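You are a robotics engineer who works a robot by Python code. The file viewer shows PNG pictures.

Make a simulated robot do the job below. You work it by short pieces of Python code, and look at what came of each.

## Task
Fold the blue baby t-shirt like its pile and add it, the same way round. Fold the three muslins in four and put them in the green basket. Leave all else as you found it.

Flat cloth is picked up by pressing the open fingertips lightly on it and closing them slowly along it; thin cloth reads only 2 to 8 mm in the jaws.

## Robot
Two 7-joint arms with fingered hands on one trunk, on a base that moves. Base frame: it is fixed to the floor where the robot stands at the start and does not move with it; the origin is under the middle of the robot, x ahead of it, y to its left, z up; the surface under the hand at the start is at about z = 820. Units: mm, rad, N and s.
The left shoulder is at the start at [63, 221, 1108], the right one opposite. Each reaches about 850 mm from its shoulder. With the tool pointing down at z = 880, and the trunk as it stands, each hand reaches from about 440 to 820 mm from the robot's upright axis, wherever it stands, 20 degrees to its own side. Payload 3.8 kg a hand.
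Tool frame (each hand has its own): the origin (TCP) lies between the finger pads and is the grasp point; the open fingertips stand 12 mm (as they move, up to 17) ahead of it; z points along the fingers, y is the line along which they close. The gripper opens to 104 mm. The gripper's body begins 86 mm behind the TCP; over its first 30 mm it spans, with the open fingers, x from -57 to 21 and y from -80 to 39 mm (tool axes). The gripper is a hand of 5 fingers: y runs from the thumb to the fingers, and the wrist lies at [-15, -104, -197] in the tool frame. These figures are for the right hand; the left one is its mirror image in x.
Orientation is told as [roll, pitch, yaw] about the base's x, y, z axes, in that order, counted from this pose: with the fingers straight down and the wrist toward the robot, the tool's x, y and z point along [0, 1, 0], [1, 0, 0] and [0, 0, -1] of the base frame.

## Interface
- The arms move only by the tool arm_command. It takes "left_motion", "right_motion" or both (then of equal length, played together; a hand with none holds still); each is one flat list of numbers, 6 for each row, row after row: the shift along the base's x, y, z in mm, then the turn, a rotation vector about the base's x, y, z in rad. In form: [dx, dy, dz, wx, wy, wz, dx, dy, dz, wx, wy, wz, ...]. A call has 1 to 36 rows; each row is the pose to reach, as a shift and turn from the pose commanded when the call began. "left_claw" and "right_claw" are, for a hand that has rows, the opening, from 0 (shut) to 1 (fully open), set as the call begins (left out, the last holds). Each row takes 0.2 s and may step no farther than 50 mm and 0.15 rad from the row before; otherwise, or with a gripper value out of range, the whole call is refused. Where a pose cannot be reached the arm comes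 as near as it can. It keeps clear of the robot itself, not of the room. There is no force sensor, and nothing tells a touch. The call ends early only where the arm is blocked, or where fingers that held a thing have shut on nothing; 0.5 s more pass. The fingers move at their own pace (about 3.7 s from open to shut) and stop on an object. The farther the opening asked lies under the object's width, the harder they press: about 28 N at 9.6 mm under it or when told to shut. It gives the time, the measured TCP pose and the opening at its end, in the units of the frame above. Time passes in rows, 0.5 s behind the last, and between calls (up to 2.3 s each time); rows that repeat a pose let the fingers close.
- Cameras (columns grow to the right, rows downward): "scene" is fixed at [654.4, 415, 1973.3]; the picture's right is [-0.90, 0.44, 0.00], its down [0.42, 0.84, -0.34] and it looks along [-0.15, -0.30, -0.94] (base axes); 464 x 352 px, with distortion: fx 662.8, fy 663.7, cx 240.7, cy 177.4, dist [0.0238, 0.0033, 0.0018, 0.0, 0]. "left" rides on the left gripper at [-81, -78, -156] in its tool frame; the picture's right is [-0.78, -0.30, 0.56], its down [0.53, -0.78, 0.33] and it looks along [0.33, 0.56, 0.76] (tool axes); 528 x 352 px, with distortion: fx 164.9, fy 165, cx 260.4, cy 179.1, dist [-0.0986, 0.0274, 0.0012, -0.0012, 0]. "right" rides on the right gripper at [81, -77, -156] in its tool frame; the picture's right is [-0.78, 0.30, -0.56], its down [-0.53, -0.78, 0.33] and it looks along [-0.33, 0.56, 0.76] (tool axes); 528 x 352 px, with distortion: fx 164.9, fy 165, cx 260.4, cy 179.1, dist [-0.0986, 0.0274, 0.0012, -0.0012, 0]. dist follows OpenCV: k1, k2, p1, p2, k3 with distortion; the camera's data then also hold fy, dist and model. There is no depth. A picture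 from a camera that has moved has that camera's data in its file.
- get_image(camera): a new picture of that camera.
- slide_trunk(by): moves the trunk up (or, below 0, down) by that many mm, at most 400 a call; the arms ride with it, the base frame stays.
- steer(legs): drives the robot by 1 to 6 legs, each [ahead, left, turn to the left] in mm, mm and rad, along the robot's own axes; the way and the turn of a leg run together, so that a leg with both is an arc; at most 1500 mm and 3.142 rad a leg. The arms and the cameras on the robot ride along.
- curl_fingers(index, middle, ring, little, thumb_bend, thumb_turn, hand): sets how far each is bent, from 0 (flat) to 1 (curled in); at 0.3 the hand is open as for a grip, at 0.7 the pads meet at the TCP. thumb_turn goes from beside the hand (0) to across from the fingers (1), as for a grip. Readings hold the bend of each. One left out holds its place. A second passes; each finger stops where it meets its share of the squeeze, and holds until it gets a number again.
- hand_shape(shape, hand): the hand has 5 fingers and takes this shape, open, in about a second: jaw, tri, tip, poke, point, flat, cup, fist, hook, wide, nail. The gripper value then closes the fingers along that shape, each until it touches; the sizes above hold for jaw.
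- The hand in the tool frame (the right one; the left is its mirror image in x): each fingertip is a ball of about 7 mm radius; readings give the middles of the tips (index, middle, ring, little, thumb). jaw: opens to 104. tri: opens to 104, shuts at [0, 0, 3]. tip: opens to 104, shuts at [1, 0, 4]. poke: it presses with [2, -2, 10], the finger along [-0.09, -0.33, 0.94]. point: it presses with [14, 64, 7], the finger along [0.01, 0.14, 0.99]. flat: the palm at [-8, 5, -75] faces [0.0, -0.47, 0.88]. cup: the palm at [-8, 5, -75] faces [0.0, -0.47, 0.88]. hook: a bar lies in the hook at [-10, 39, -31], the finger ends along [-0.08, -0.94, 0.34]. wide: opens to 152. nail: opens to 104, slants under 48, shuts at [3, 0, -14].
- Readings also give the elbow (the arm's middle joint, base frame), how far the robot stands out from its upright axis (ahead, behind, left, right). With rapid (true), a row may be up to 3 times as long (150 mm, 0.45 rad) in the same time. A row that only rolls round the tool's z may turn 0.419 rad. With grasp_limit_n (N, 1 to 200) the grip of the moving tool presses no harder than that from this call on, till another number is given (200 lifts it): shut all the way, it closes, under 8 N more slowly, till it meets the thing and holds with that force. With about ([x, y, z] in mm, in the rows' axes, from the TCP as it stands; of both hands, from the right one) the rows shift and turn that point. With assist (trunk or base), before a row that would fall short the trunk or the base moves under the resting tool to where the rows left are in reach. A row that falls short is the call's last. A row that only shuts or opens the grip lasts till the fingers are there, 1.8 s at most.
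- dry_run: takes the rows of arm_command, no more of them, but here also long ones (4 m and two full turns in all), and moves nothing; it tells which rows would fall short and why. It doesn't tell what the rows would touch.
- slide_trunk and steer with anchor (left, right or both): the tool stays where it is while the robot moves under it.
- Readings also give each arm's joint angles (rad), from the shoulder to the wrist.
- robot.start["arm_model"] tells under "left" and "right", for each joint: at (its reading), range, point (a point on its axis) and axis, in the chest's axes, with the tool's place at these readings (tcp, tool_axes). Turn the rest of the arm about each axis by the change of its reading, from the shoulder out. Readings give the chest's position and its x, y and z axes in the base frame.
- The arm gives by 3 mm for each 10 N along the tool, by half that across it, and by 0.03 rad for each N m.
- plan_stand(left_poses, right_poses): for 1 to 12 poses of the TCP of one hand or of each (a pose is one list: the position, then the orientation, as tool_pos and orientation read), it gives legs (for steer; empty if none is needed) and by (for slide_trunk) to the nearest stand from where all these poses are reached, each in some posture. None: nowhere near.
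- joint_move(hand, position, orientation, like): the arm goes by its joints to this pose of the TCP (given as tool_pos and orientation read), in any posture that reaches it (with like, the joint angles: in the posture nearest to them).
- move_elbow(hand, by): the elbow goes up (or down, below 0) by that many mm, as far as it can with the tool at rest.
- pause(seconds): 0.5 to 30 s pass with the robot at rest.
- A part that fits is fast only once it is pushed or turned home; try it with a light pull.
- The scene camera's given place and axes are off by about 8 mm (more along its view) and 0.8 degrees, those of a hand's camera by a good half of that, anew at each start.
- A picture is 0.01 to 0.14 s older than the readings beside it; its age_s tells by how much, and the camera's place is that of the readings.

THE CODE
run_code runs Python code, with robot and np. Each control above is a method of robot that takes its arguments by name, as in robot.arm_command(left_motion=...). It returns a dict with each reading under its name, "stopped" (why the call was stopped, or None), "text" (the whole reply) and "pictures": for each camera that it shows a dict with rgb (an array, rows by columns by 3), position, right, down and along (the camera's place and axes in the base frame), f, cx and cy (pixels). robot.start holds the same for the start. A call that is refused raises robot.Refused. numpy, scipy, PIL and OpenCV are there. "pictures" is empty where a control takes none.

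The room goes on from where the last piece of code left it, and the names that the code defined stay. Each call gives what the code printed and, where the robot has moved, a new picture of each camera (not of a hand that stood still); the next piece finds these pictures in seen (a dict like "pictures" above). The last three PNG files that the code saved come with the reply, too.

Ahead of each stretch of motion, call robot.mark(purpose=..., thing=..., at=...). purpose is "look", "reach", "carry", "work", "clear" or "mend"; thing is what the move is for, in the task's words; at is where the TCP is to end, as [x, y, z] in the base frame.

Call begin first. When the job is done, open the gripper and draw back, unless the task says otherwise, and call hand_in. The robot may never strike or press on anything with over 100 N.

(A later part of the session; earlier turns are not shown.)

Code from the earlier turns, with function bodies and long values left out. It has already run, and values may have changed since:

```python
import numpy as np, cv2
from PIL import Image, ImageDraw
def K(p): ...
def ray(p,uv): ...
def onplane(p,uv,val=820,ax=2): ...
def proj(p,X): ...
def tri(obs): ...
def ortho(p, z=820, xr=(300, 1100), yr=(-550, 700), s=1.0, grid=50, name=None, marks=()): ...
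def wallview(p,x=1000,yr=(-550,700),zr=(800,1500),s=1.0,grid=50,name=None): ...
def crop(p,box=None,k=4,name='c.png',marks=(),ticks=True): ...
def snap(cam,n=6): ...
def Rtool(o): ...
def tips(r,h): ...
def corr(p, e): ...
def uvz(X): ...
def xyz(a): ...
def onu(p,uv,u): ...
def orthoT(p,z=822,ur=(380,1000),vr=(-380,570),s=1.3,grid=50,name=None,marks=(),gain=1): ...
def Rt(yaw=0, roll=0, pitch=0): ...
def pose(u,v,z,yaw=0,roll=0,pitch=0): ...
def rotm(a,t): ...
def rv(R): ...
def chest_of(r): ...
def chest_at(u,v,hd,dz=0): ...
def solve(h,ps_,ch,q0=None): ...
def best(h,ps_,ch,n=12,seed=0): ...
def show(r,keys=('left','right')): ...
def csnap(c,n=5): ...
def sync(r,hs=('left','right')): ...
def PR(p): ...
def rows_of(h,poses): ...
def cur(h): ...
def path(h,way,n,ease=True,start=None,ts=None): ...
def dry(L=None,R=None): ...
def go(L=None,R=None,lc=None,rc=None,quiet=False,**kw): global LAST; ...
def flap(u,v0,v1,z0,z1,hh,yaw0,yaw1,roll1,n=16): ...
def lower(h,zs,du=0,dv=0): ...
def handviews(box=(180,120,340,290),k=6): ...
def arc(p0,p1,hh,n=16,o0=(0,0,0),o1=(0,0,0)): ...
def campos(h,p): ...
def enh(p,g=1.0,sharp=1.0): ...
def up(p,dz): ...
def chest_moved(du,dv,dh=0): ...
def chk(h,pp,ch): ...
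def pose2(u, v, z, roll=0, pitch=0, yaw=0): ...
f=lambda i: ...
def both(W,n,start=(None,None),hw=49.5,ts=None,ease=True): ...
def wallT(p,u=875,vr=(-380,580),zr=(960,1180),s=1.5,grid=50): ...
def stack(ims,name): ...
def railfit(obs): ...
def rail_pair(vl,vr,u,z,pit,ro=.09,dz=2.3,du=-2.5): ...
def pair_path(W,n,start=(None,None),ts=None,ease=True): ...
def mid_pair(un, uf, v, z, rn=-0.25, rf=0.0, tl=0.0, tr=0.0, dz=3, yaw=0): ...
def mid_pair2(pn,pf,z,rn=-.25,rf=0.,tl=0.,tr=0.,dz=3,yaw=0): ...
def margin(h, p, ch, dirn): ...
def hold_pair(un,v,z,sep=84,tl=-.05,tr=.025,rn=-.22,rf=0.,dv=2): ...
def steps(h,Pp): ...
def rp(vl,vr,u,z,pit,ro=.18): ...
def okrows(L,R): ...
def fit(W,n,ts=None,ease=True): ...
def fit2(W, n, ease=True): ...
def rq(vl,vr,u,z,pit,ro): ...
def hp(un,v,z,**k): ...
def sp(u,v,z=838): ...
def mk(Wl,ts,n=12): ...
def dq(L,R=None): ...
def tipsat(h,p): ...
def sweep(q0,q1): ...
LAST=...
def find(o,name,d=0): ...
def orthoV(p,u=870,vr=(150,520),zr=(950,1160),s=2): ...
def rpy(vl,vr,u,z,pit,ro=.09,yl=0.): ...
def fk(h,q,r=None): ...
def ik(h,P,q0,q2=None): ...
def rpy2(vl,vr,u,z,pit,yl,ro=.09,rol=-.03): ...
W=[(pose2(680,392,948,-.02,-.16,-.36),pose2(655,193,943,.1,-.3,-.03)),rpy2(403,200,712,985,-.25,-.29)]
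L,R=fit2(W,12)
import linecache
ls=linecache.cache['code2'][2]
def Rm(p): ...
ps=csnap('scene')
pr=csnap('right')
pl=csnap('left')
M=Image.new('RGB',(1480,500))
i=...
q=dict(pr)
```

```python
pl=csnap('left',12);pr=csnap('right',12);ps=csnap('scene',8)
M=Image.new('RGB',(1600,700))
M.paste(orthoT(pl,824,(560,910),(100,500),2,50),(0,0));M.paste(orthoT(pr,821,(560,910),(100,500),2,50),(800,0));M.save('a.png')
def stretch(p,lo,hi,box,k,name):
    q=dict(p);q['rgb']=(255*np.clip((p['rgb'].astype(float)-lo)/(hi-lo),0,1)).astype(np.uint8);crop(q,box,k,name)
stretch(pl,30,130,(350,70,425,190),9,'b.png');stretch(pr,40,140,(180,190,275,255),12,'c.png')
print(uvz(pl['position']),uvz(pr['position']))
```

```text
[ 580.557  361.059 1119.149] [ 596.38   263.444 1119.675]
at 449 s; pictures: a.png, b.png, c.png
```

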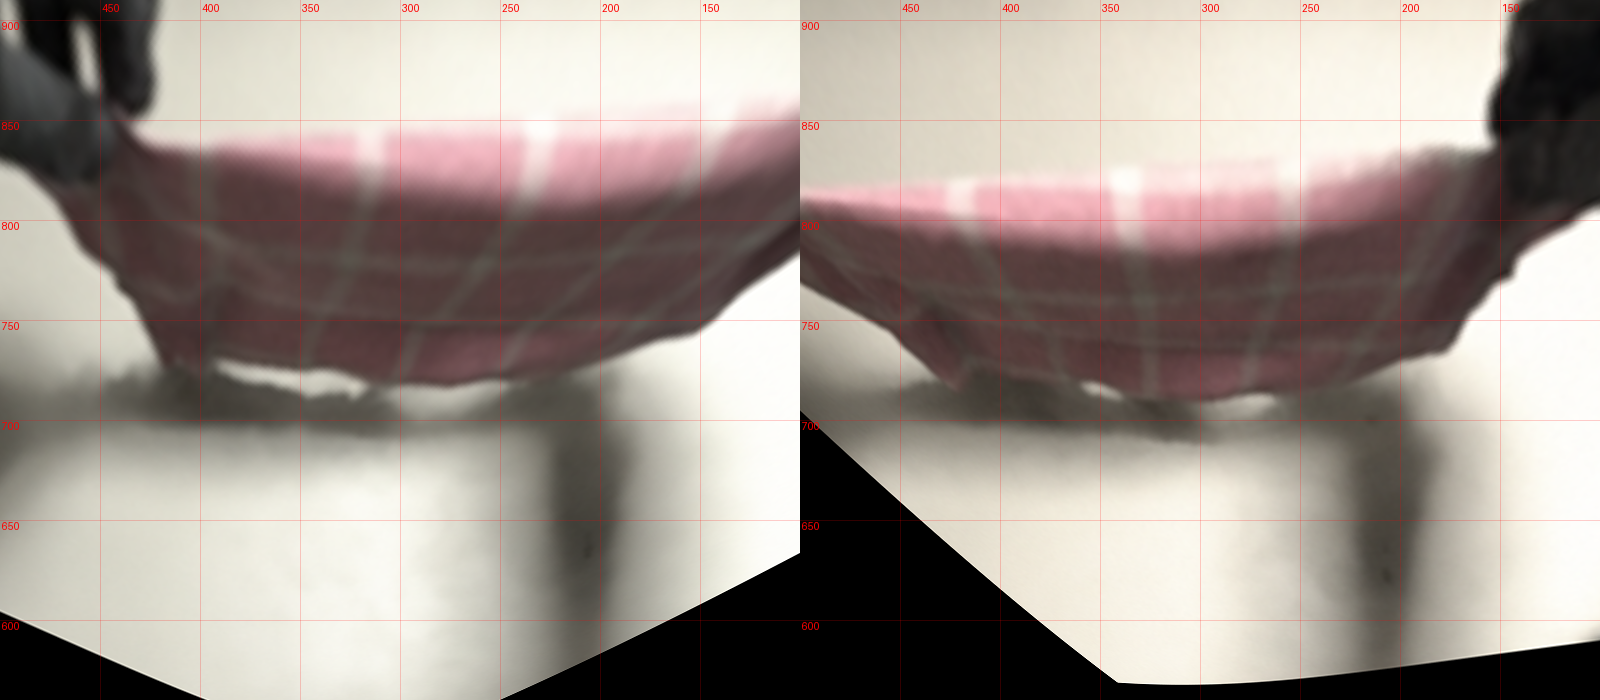

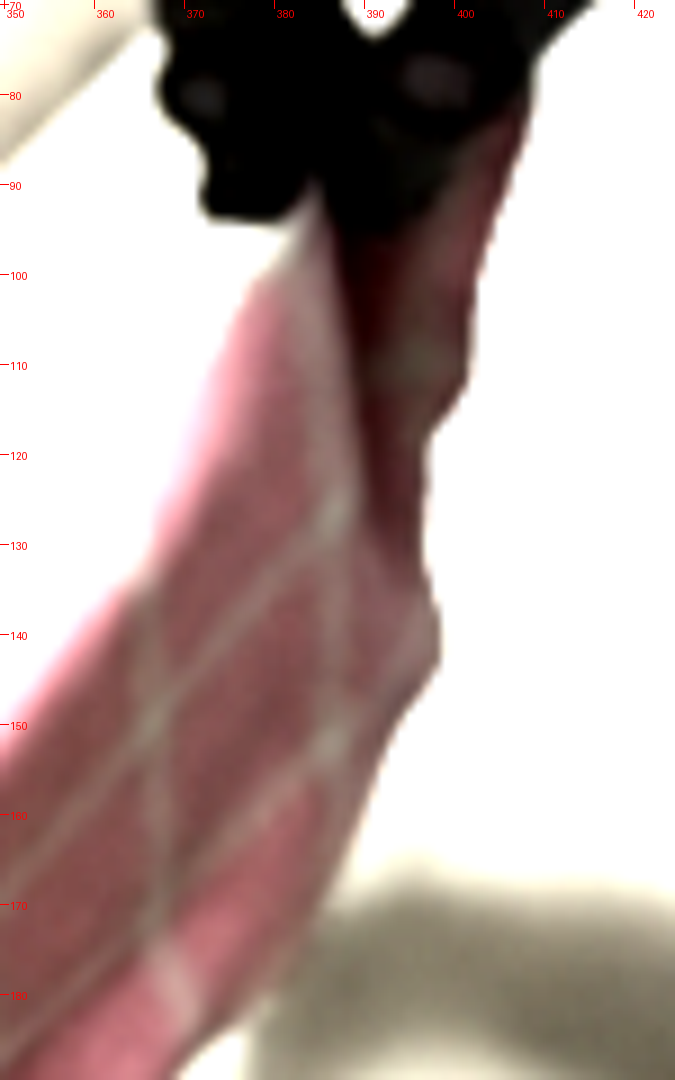

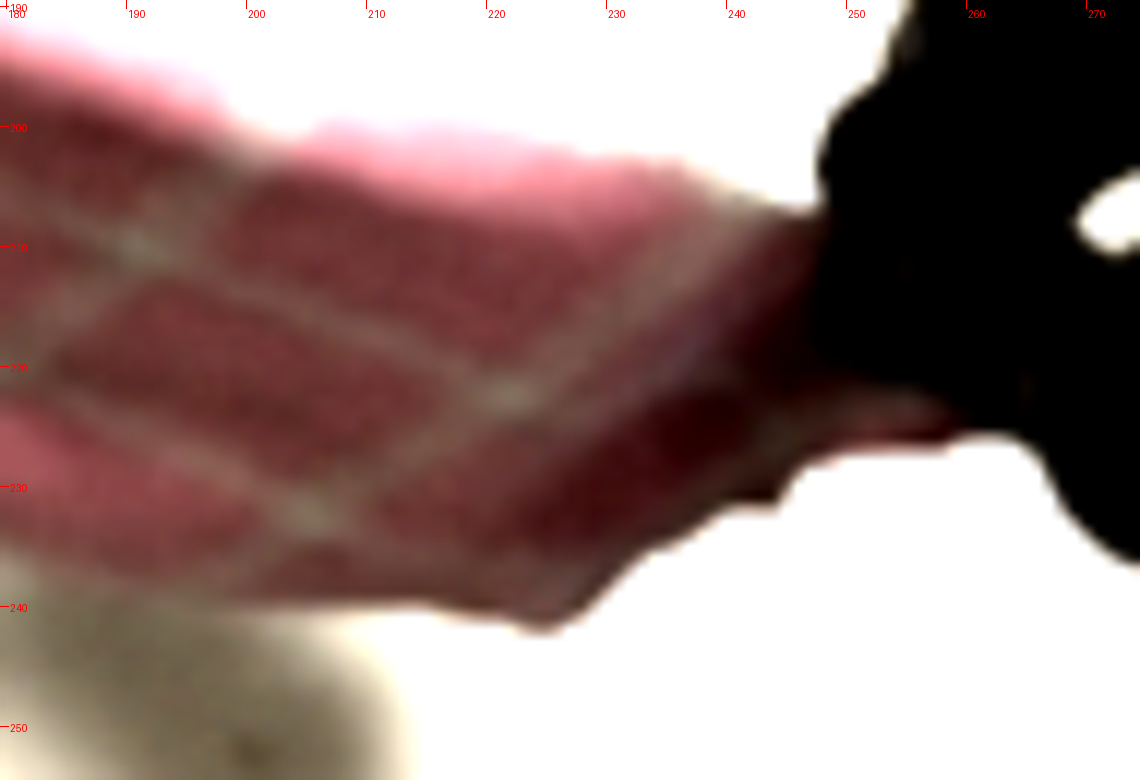

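```python
seq=[(-30,8),(28,14),(-2,6),(-32,10),(26,14),(-2,4),(-2,4),(-2,4),(-2,4)]
PP=[rpy2(404,200,712+du,985+dz,-.27,-.33) for du,dz in seq]
L=[p[0] for p in PP];R=[p[1] for p in PP]
robot.mark(purpose='mend',thing='pink muslin',at=list(map(float,L[-1][:3])))
t0=LAST['time_s']
r=go(L,R,rapid=True);print(r['time_s']-t0)
pl=csnap('left',6);pr=csnap('right',6);ps=csnap('scene',4)
M=Image.new('RGB',(1480,500))
for i,p in enumerate([pl,pr]): M.paste(orthoV(p,710,(120,490),(800,1050)),(740*i,0))
M.save('c.png');crop(ps,(70,230,200,352),7,'a.png')
```

```text
left at [709.2 403.8 992.1] err [-0.5 -0.2  0.6] rot [-0.001  0.004  0.002] w 0.0 q [ 0.28  0.68  0.15  1.9  -2.14  1.24  2.91] elb [ 280.  469. 1002.]
right at [710.1 199.3 985.7] err [-0.2 -0.7 -0.8] rot [-0.001 -0.002  0.002] w 0.0 q [ 1.59  0.14 -1.72  1.67  0.57 -1.43  1.76] elb [ 536. -158. 1196.]
3.099999999999966
at 455 s; pictures: scene, right, left, c.png, a.png
```

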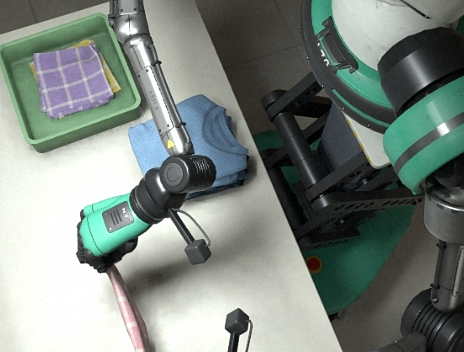

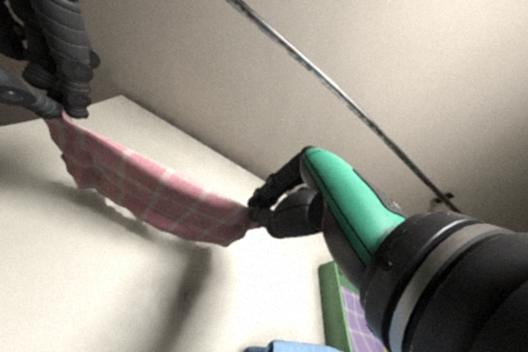

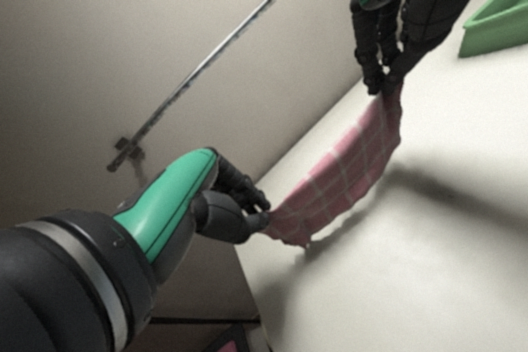

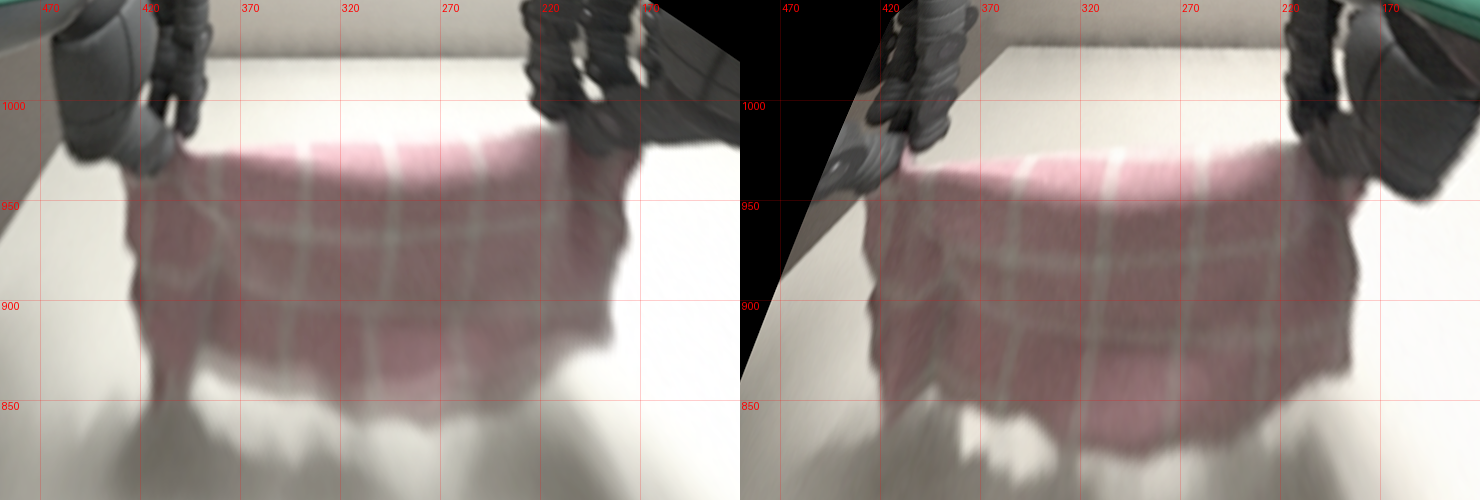

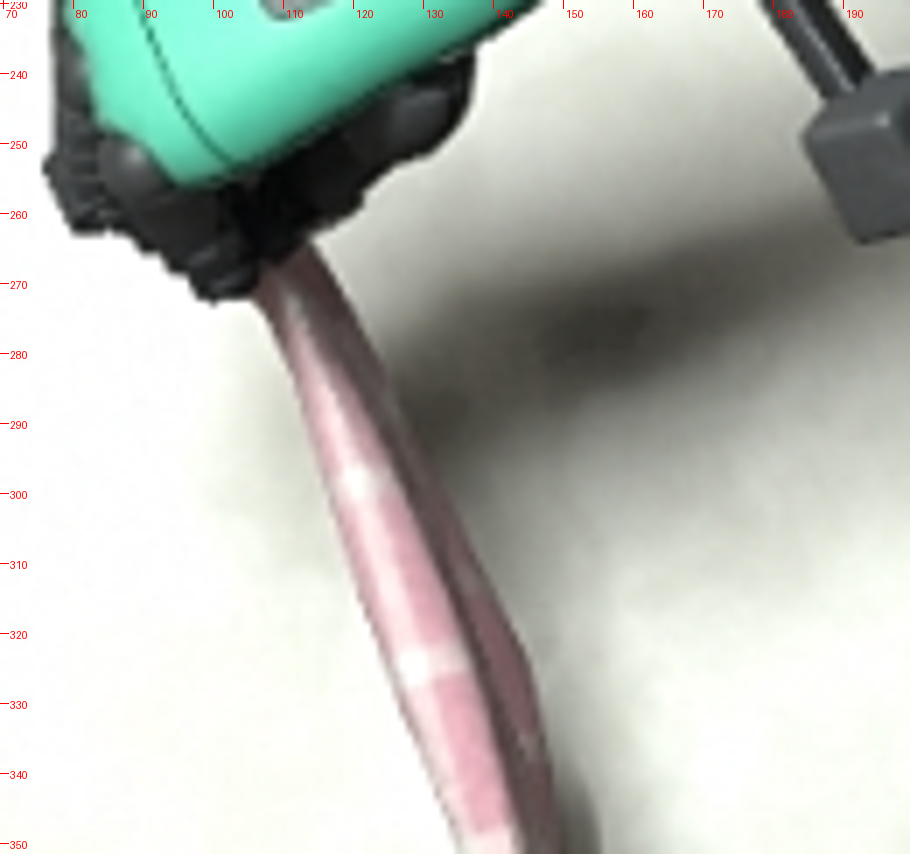

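```python
pl=csnap('left',10);pr=csnap('right',10)
M=Image.new('RGB',(1480,500))
for i,p in enumerate([pl,pr]):
    q=dict(p);q['rgb']=(255*np.clip((p['rgb'].astype(float)-40)/120,0,1)).astype(np.uint8)
    M.paste(orthoV(q,710,(120,490),(800,1050)),(740*i,0))
M.save('c.png')
stretch(pl,35,130,(250,70,425,260),6,'a.png');stretch(pr,45,150,(40,105,275,260),5,'b.png')
```

```text
at 455 s; pictures: c.png, a.png, b.png
```

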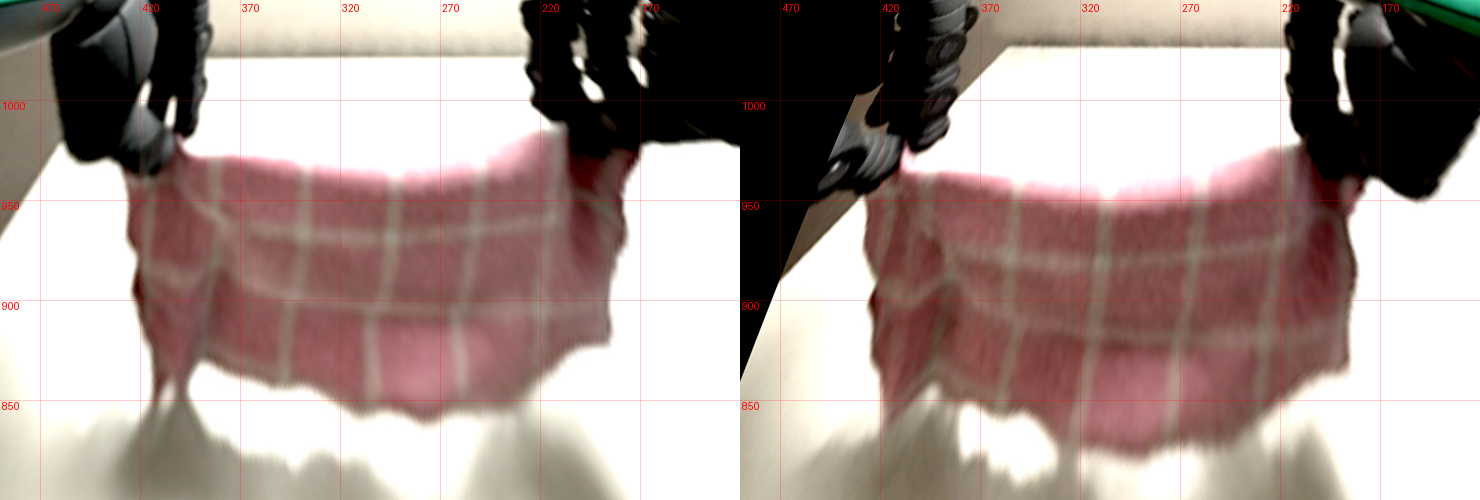

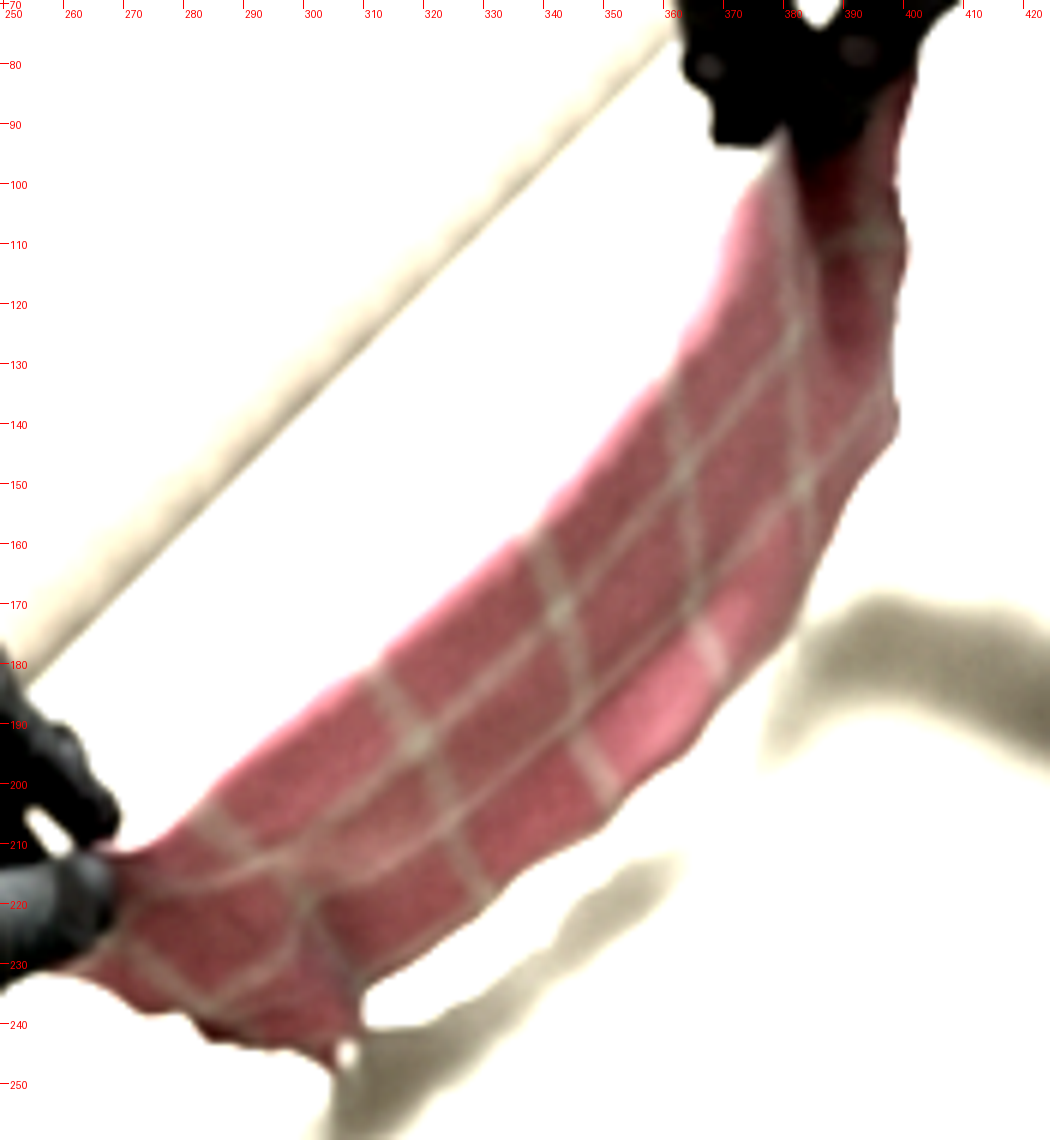

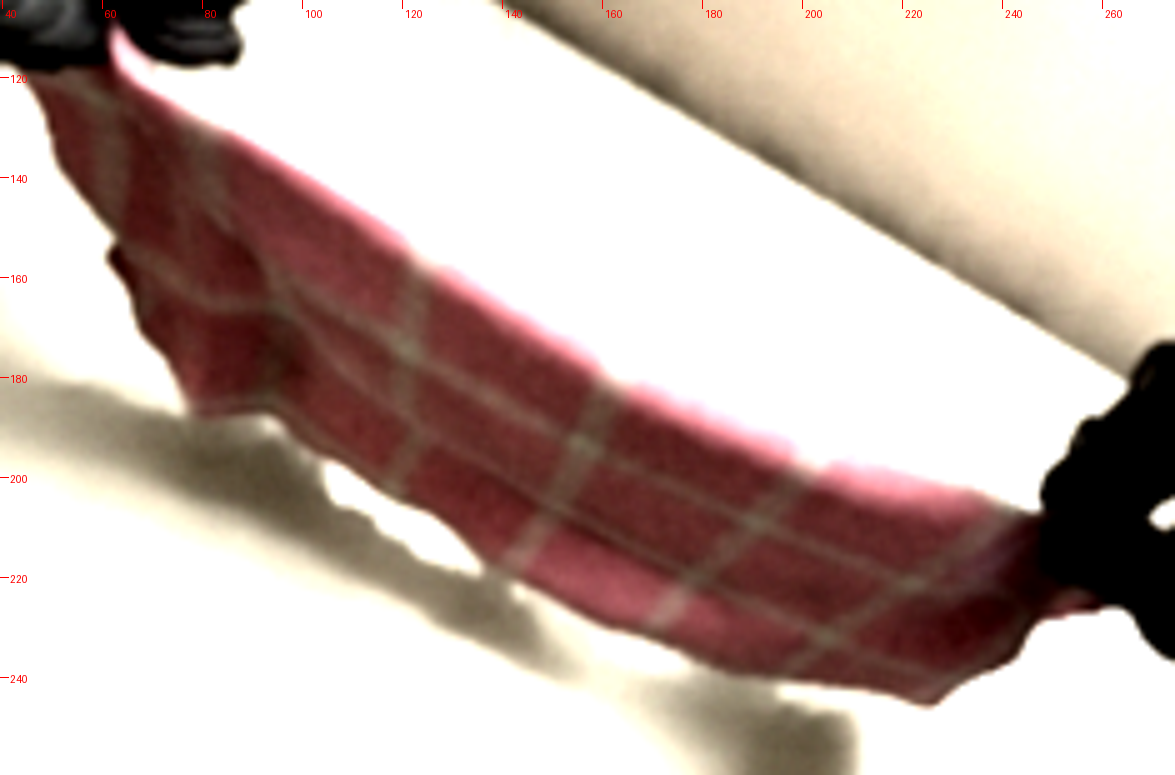

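```python
W=[rpy2(405,200,703,954,-.31,-.3),rpy2(405,200,652,921,-.37,-.27),rpy2(405,200,602,874,-.43,-.22),rpy2(405,200,564,843,-.47,-.18)]
L,R=fit2(W,14)
print(dq(L,R),steps('left',L),steps('right',R))
q0=np.array(LAST['left_joint angles'])
for P in L[1::3]+[L[-1]]:
    q0,c=ik('left',P,q0,.66);print(q0.round(2))
```

```text
every row is in reach (np.float64(21.6), 0.023) (np.float64(21.6), 0.019)
[ 0.2   0.66  0.16  1.91 -2.16  1.16  2.88]
[-0.02  0.66  0.23  1.99 -2.14  1.    2.87]
[-0.34  0.66  0.33  2.11 -2.1   0.77  2.83]
[-0.58  0.66  0.35  2.15 -2.07  0.52  2.78]
[-0.72  0.66  0.35  2.16 -2.03  0.36  2.72]
[-0.72  0.66  0.35  2.16 -2.03  0.36  2.72]
at 455 s; pictures: scene
```

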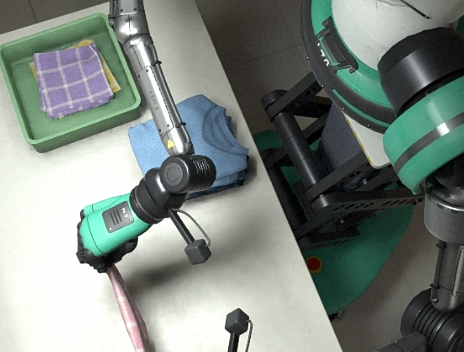

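```python
robot.mark(purpose='work',thing='pink muslin',at=list(map(float,L[-1][:3])))
r=go(L,R)
pl=csnap('left',6);pr=csnap('right',6);ps=csnap('scene',6)
orthoT(ps,826,(480,780),(120,480),2.8,50,'a.png',gain=1.1)
orthoT(pr,826,(480,780),(120,480),2.8,50,'b.png',gain=1.1)
orthoT(pl,830,(480,780),(120,480),2.8,50,'c.png',gain=1.1)
```

```text
left at [563.6 405.  845.9] err [-0.1 -0.   0.4] rot [ 0.001  0.002 -0.002] w 0.0 q [-0.55  0.3   0.44  2.16 -2.    0.68  2.42] elb [ 72. 367. 976.]
right at [564.  199.2 840.5] err [-0.3 -0.8  0. ] rot [-0.002 -0.001  0.004] w 0.0 q [ 1.23 -0.02 -2.05  1.79  0.03 -1.77  2.13] elb [ 503. -117. 1086.]
at 459 s; pictures: scene, right, left, a.png, b.png, c.png
```

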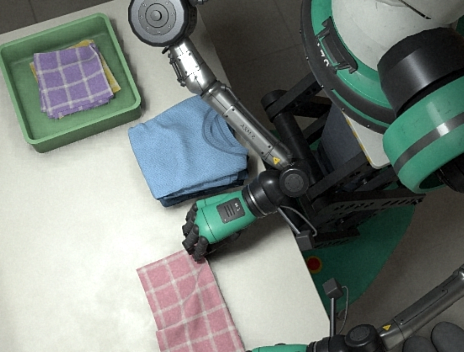

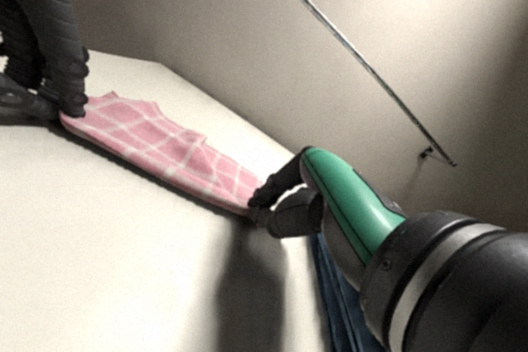

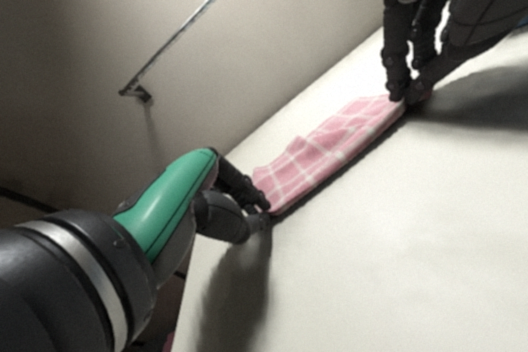

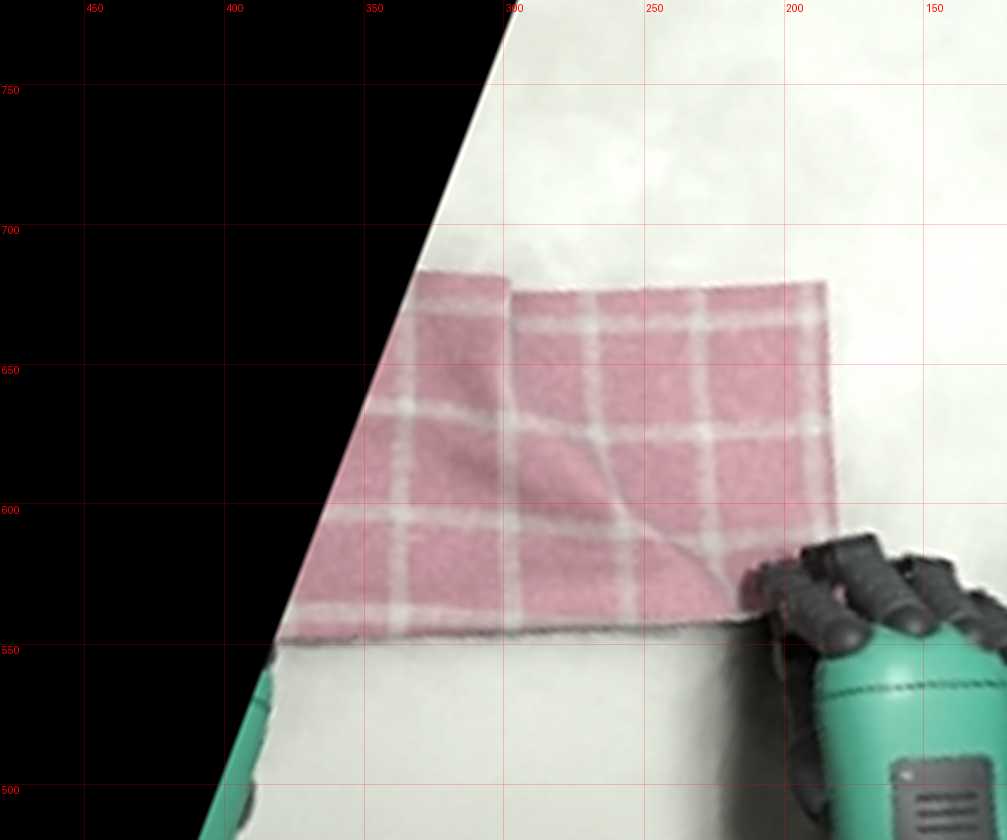

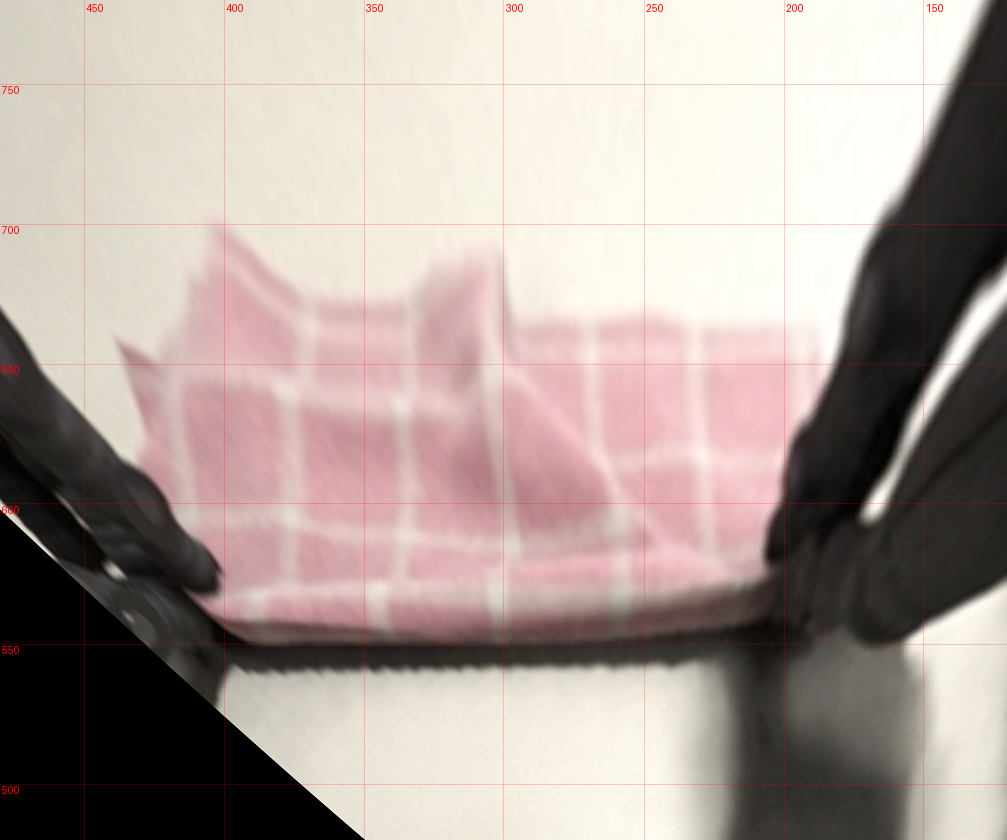

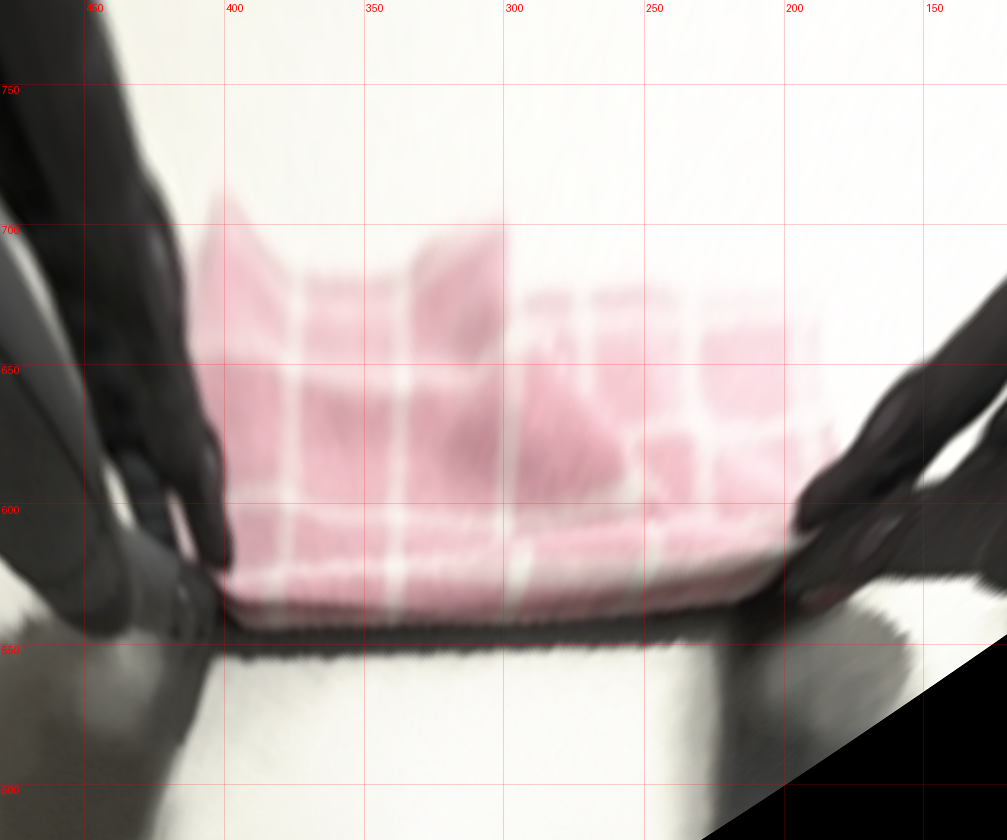

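```python
W=[rpy2(405,200,560,843,-.47,-.18),rpy2(405,200,542,848,-.47,-.2),rpy2(407,200,530,869,-.45,-.25)]
L1,R1=fit(W,7,ts=[.35,.7,1],ease=False)
via=(pose(545,400,905,-.8,0,-.3),pose(580,222,905,.75,0,-.25))
L2,R2=pair_path([via],8,start=(L1[-1],R1[-1]),ease=False)
L=L1+L2;R=R1+R2
print(dq(L,R),steps('left',L),steps('right',R))
robot.mark(purpose='clear',thing='pink muslin',at=list(map(float,L[-1][:3])))
r=go(L,R,lc=.42,rc=.42)
pl=csnap('left',6);pr=csnap('right',6);ps=csnap('scene',6)
orthoT(ps,826,(480,780),(120,480),2.8,50,'a.png',gain=1.1)
orthoT(pr,826,(480,780),(120,480),2.8,50,'b.png',gain=1.0)
orthoT(pl,830,(480,780),(120,480),2.8,50,'c.png',gain=.9)
```

```text
every row is in reach (np.float64(13.8), 0.074) (np.float64(13.7), 0.096)
left at [544.7 400.3 904.8] err [-0.3  0.3 -0.2] rot [0.002 0.002 0.004] w 43.6 q [-0.57  0.73  0.55  2.23 -1.76  1.02  2.22] elb [ 101.  476. 1034.]
right at [579.2 221.7 904.9] err [-0.8 -0.3 -0.1] rot [ 0.003 -0.002  0.005] w 44.1 q [ 1.54  0.18 -1.89  1.94  0.45 -1.18  1.37] elb [ 534. -170. 1174.]
at 463 s; pictures: scene, right, left, a.png, b.png, c.png
```

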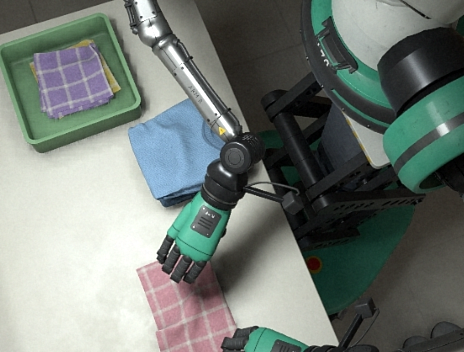

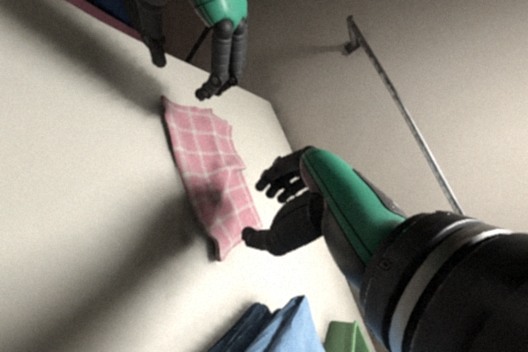

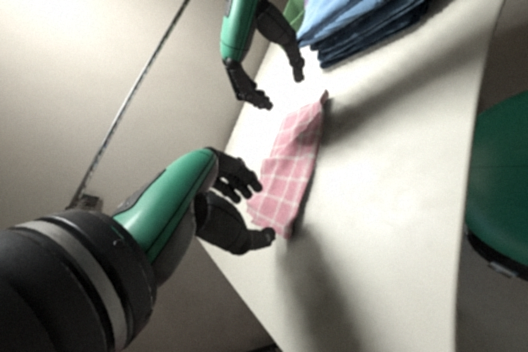

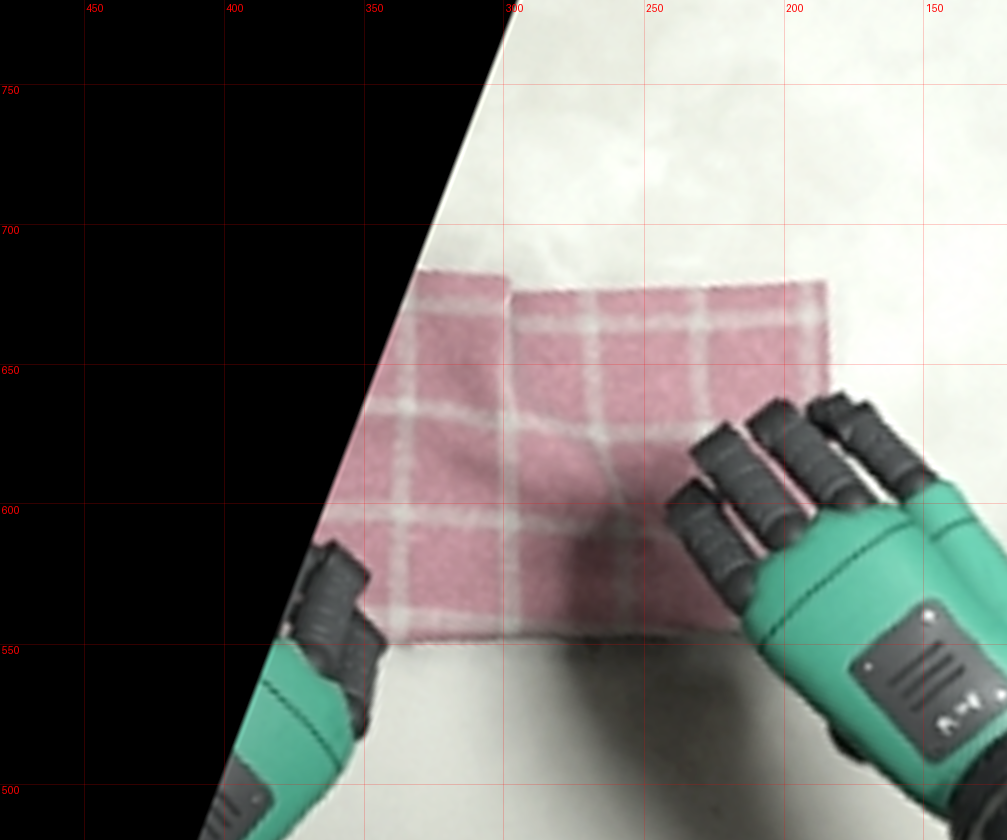

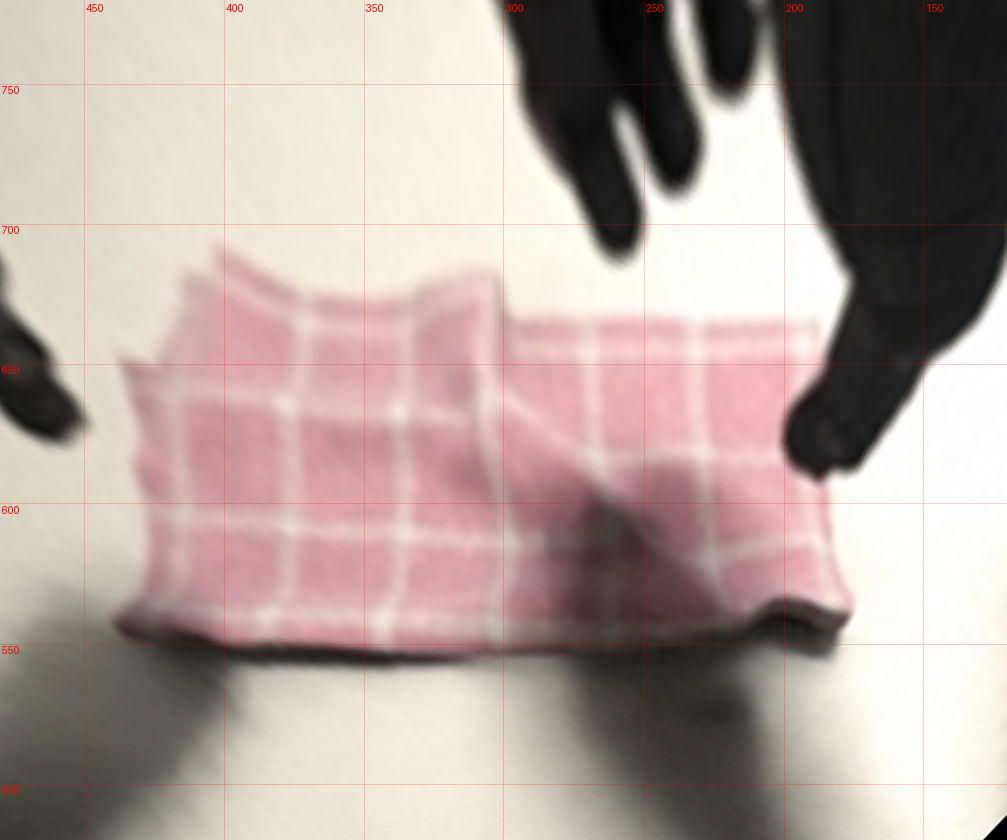

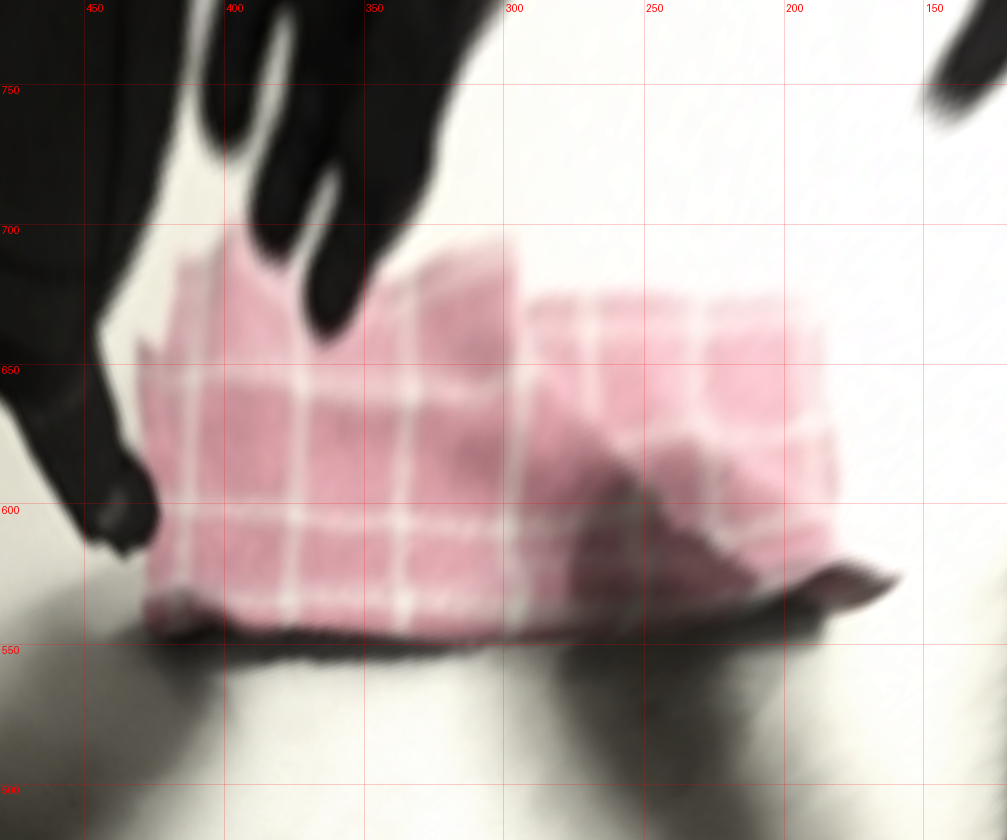

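```python
thumbT=np.array(LAST['left_fingertips'][4]);print(LAST['left_fingertips'])
def thumbpose(u,v,z,roll=0.,pitch=-.28,yaw=-1.35):
    P=pose2(u,v,z,roll,pitch,yaw);P[:3]=list(map(float,np.array(P[:3])-Rtool(P[3:])@thumbT));return P
Hv=thumbpose(672,402,866)
print(uvz(np.array(Hv[:3])+np.array(LAST['left_fingertips'])@Rtool(Hv[3:]).T).round(1))
L=path('left',[pose2(625,388,897,-.05,-.28,-1.15),Hv],9)
print(dq(L),steps('left',L))
robot.mark(purpose='reach',thing='pink muslin',at=list(map(float,Hv[:3])))
r=go(L)
pl=csnap('left',6);pr=csnap('right',6)
orthoT(pl,830,(520,760),(240,480),4,25,'c.png',gain=.9)
orthoT(pr,826,(520,760),(240,480),4,25,'b.png',gain=1.0)
crop(pl,(210,110,380,280),6,'a.png')
print(uvz(pl['position']))
```

```text
[[-6.1, 29.0, 4.1], [11.1, 29.5, 3.6], [27.1, 29.1, -0.9], [42.3, 31.0, -11.8], [0.4, -30.2, 2.0]]
[[678.2 344.5 880.3]
 [695.1 347.9 881. ]
 [710.4 353.  885.2]
 [724.9 357.5 896.2]
 [672.  402.  866. ]]
every row is in reach (np.float64(21.9), 0.094)
left at [677.7 374.  876.6] err [-0.1 -0.1  0.3] rot [-0.001  0.002 -0.003] w 43.6 q [ 0.57  0.76 -0.29  1.25 -1.42  1.5   1.7 ] elb [ 333.  481. 1038.]
[ 571.37   470.541 1002.617]
at 465 s; pictures: scene, left, c.png, b.png, a.png
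```

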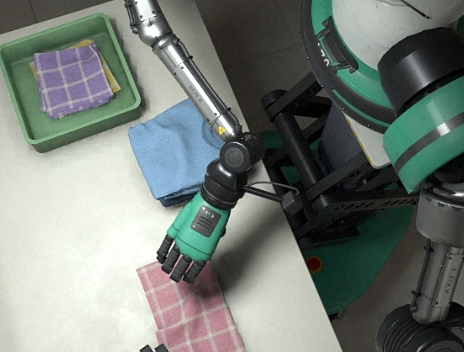

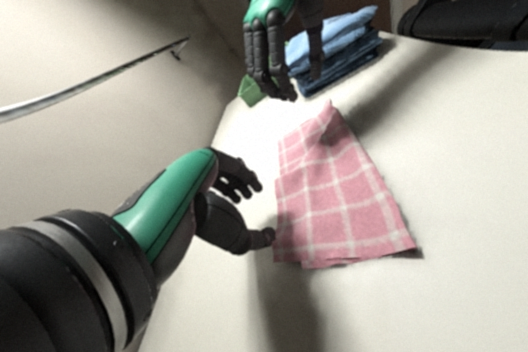

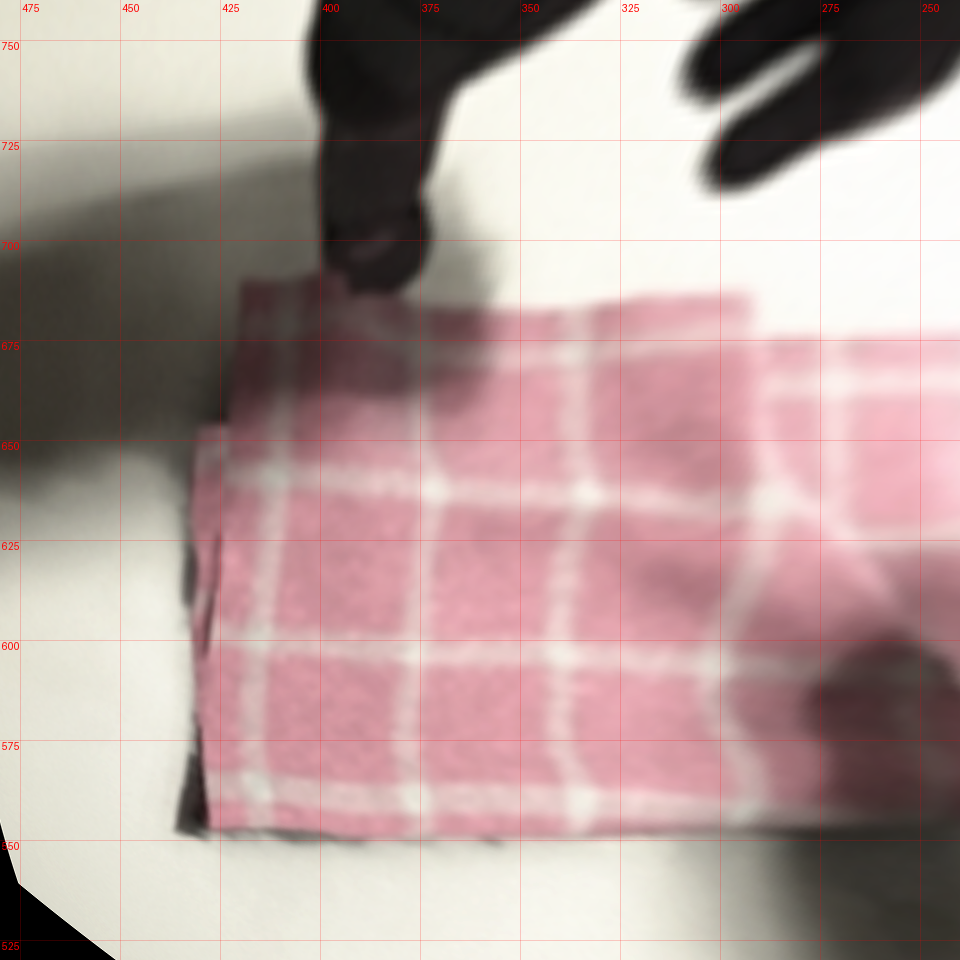

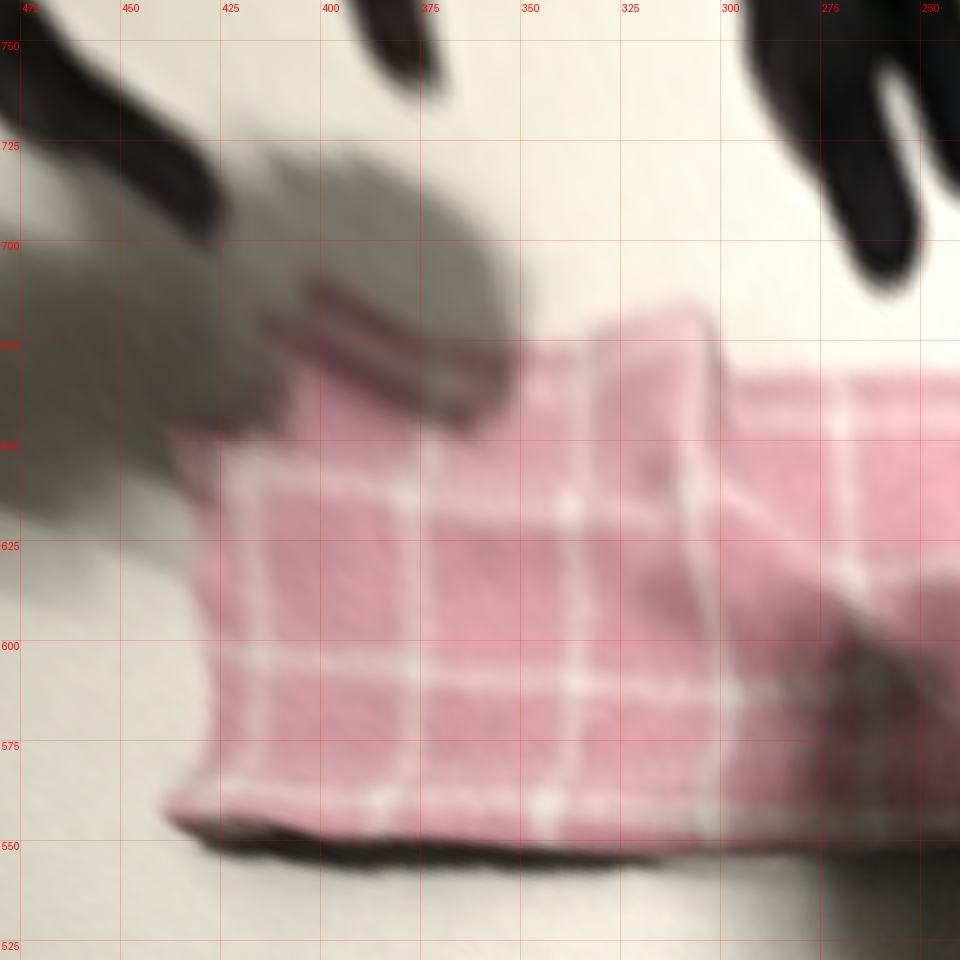

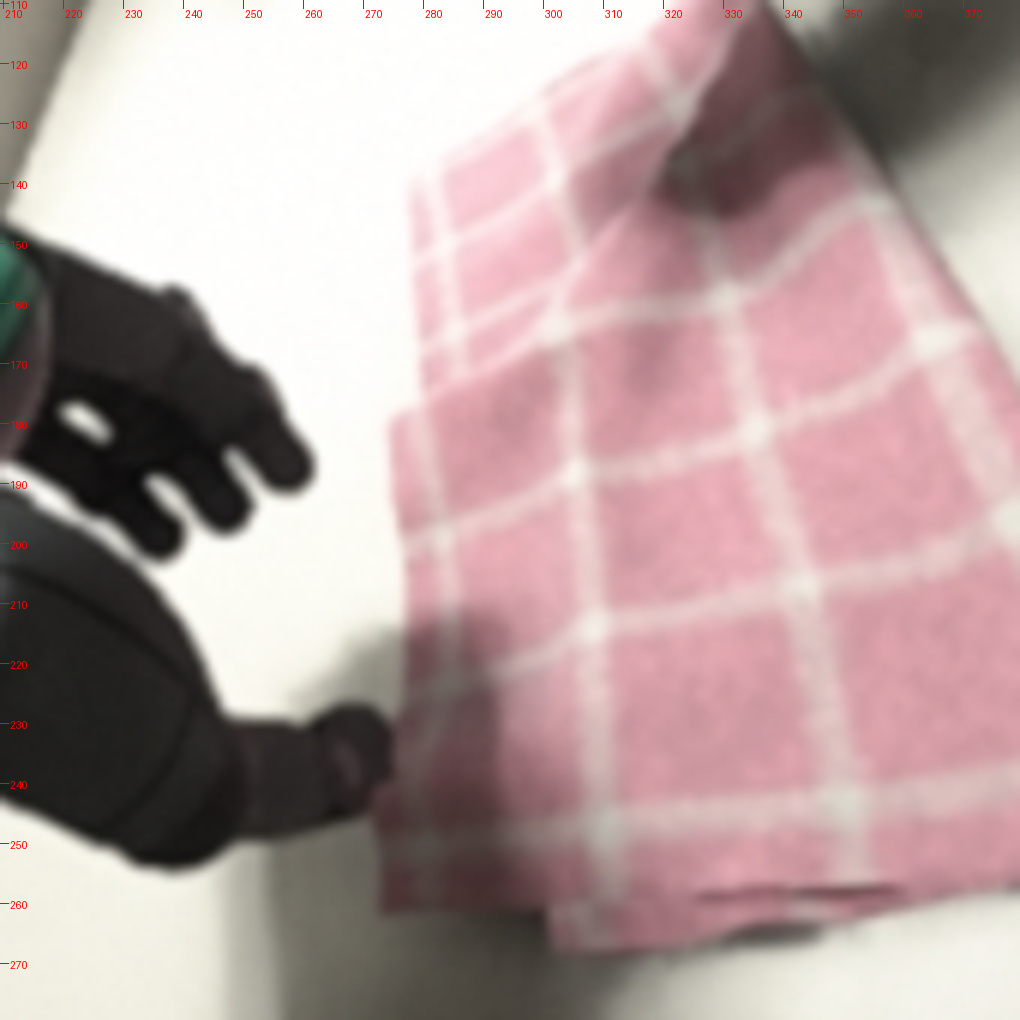

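```python
P0=thumbpose(679,406,831.5)
L=path('left',[P0],6)
robot.mark(purpose='work',thing='pink muslin',at=list(map(float,P0[:3])))
r=go(L)
print(uvz(tips(r,'left')).round(1))
pl=csnap('left',6)
orthoT(pl,830,(520,760),(240,480),4,25,'c.png',gain=1.2)
```

```text
left at [684.4 378.4 845.5] err [-0.4  0.2  3.7] rot [ 0.001 -0.002  0.001] w 43.5 q [ 0.6   0.72 -0.33  1.12 -1.44  1.48  1.61] elb [ 343.  471. 1034.]
[[684.8 348.7 849.5]
 [701.7 352.2 850.2]
 [716.9 357.3 854.4]
 [731.5 361.8 865.5]
 [678.7 404.5 835. ]]
at 467 s; pictures: scene, left, c.png
```

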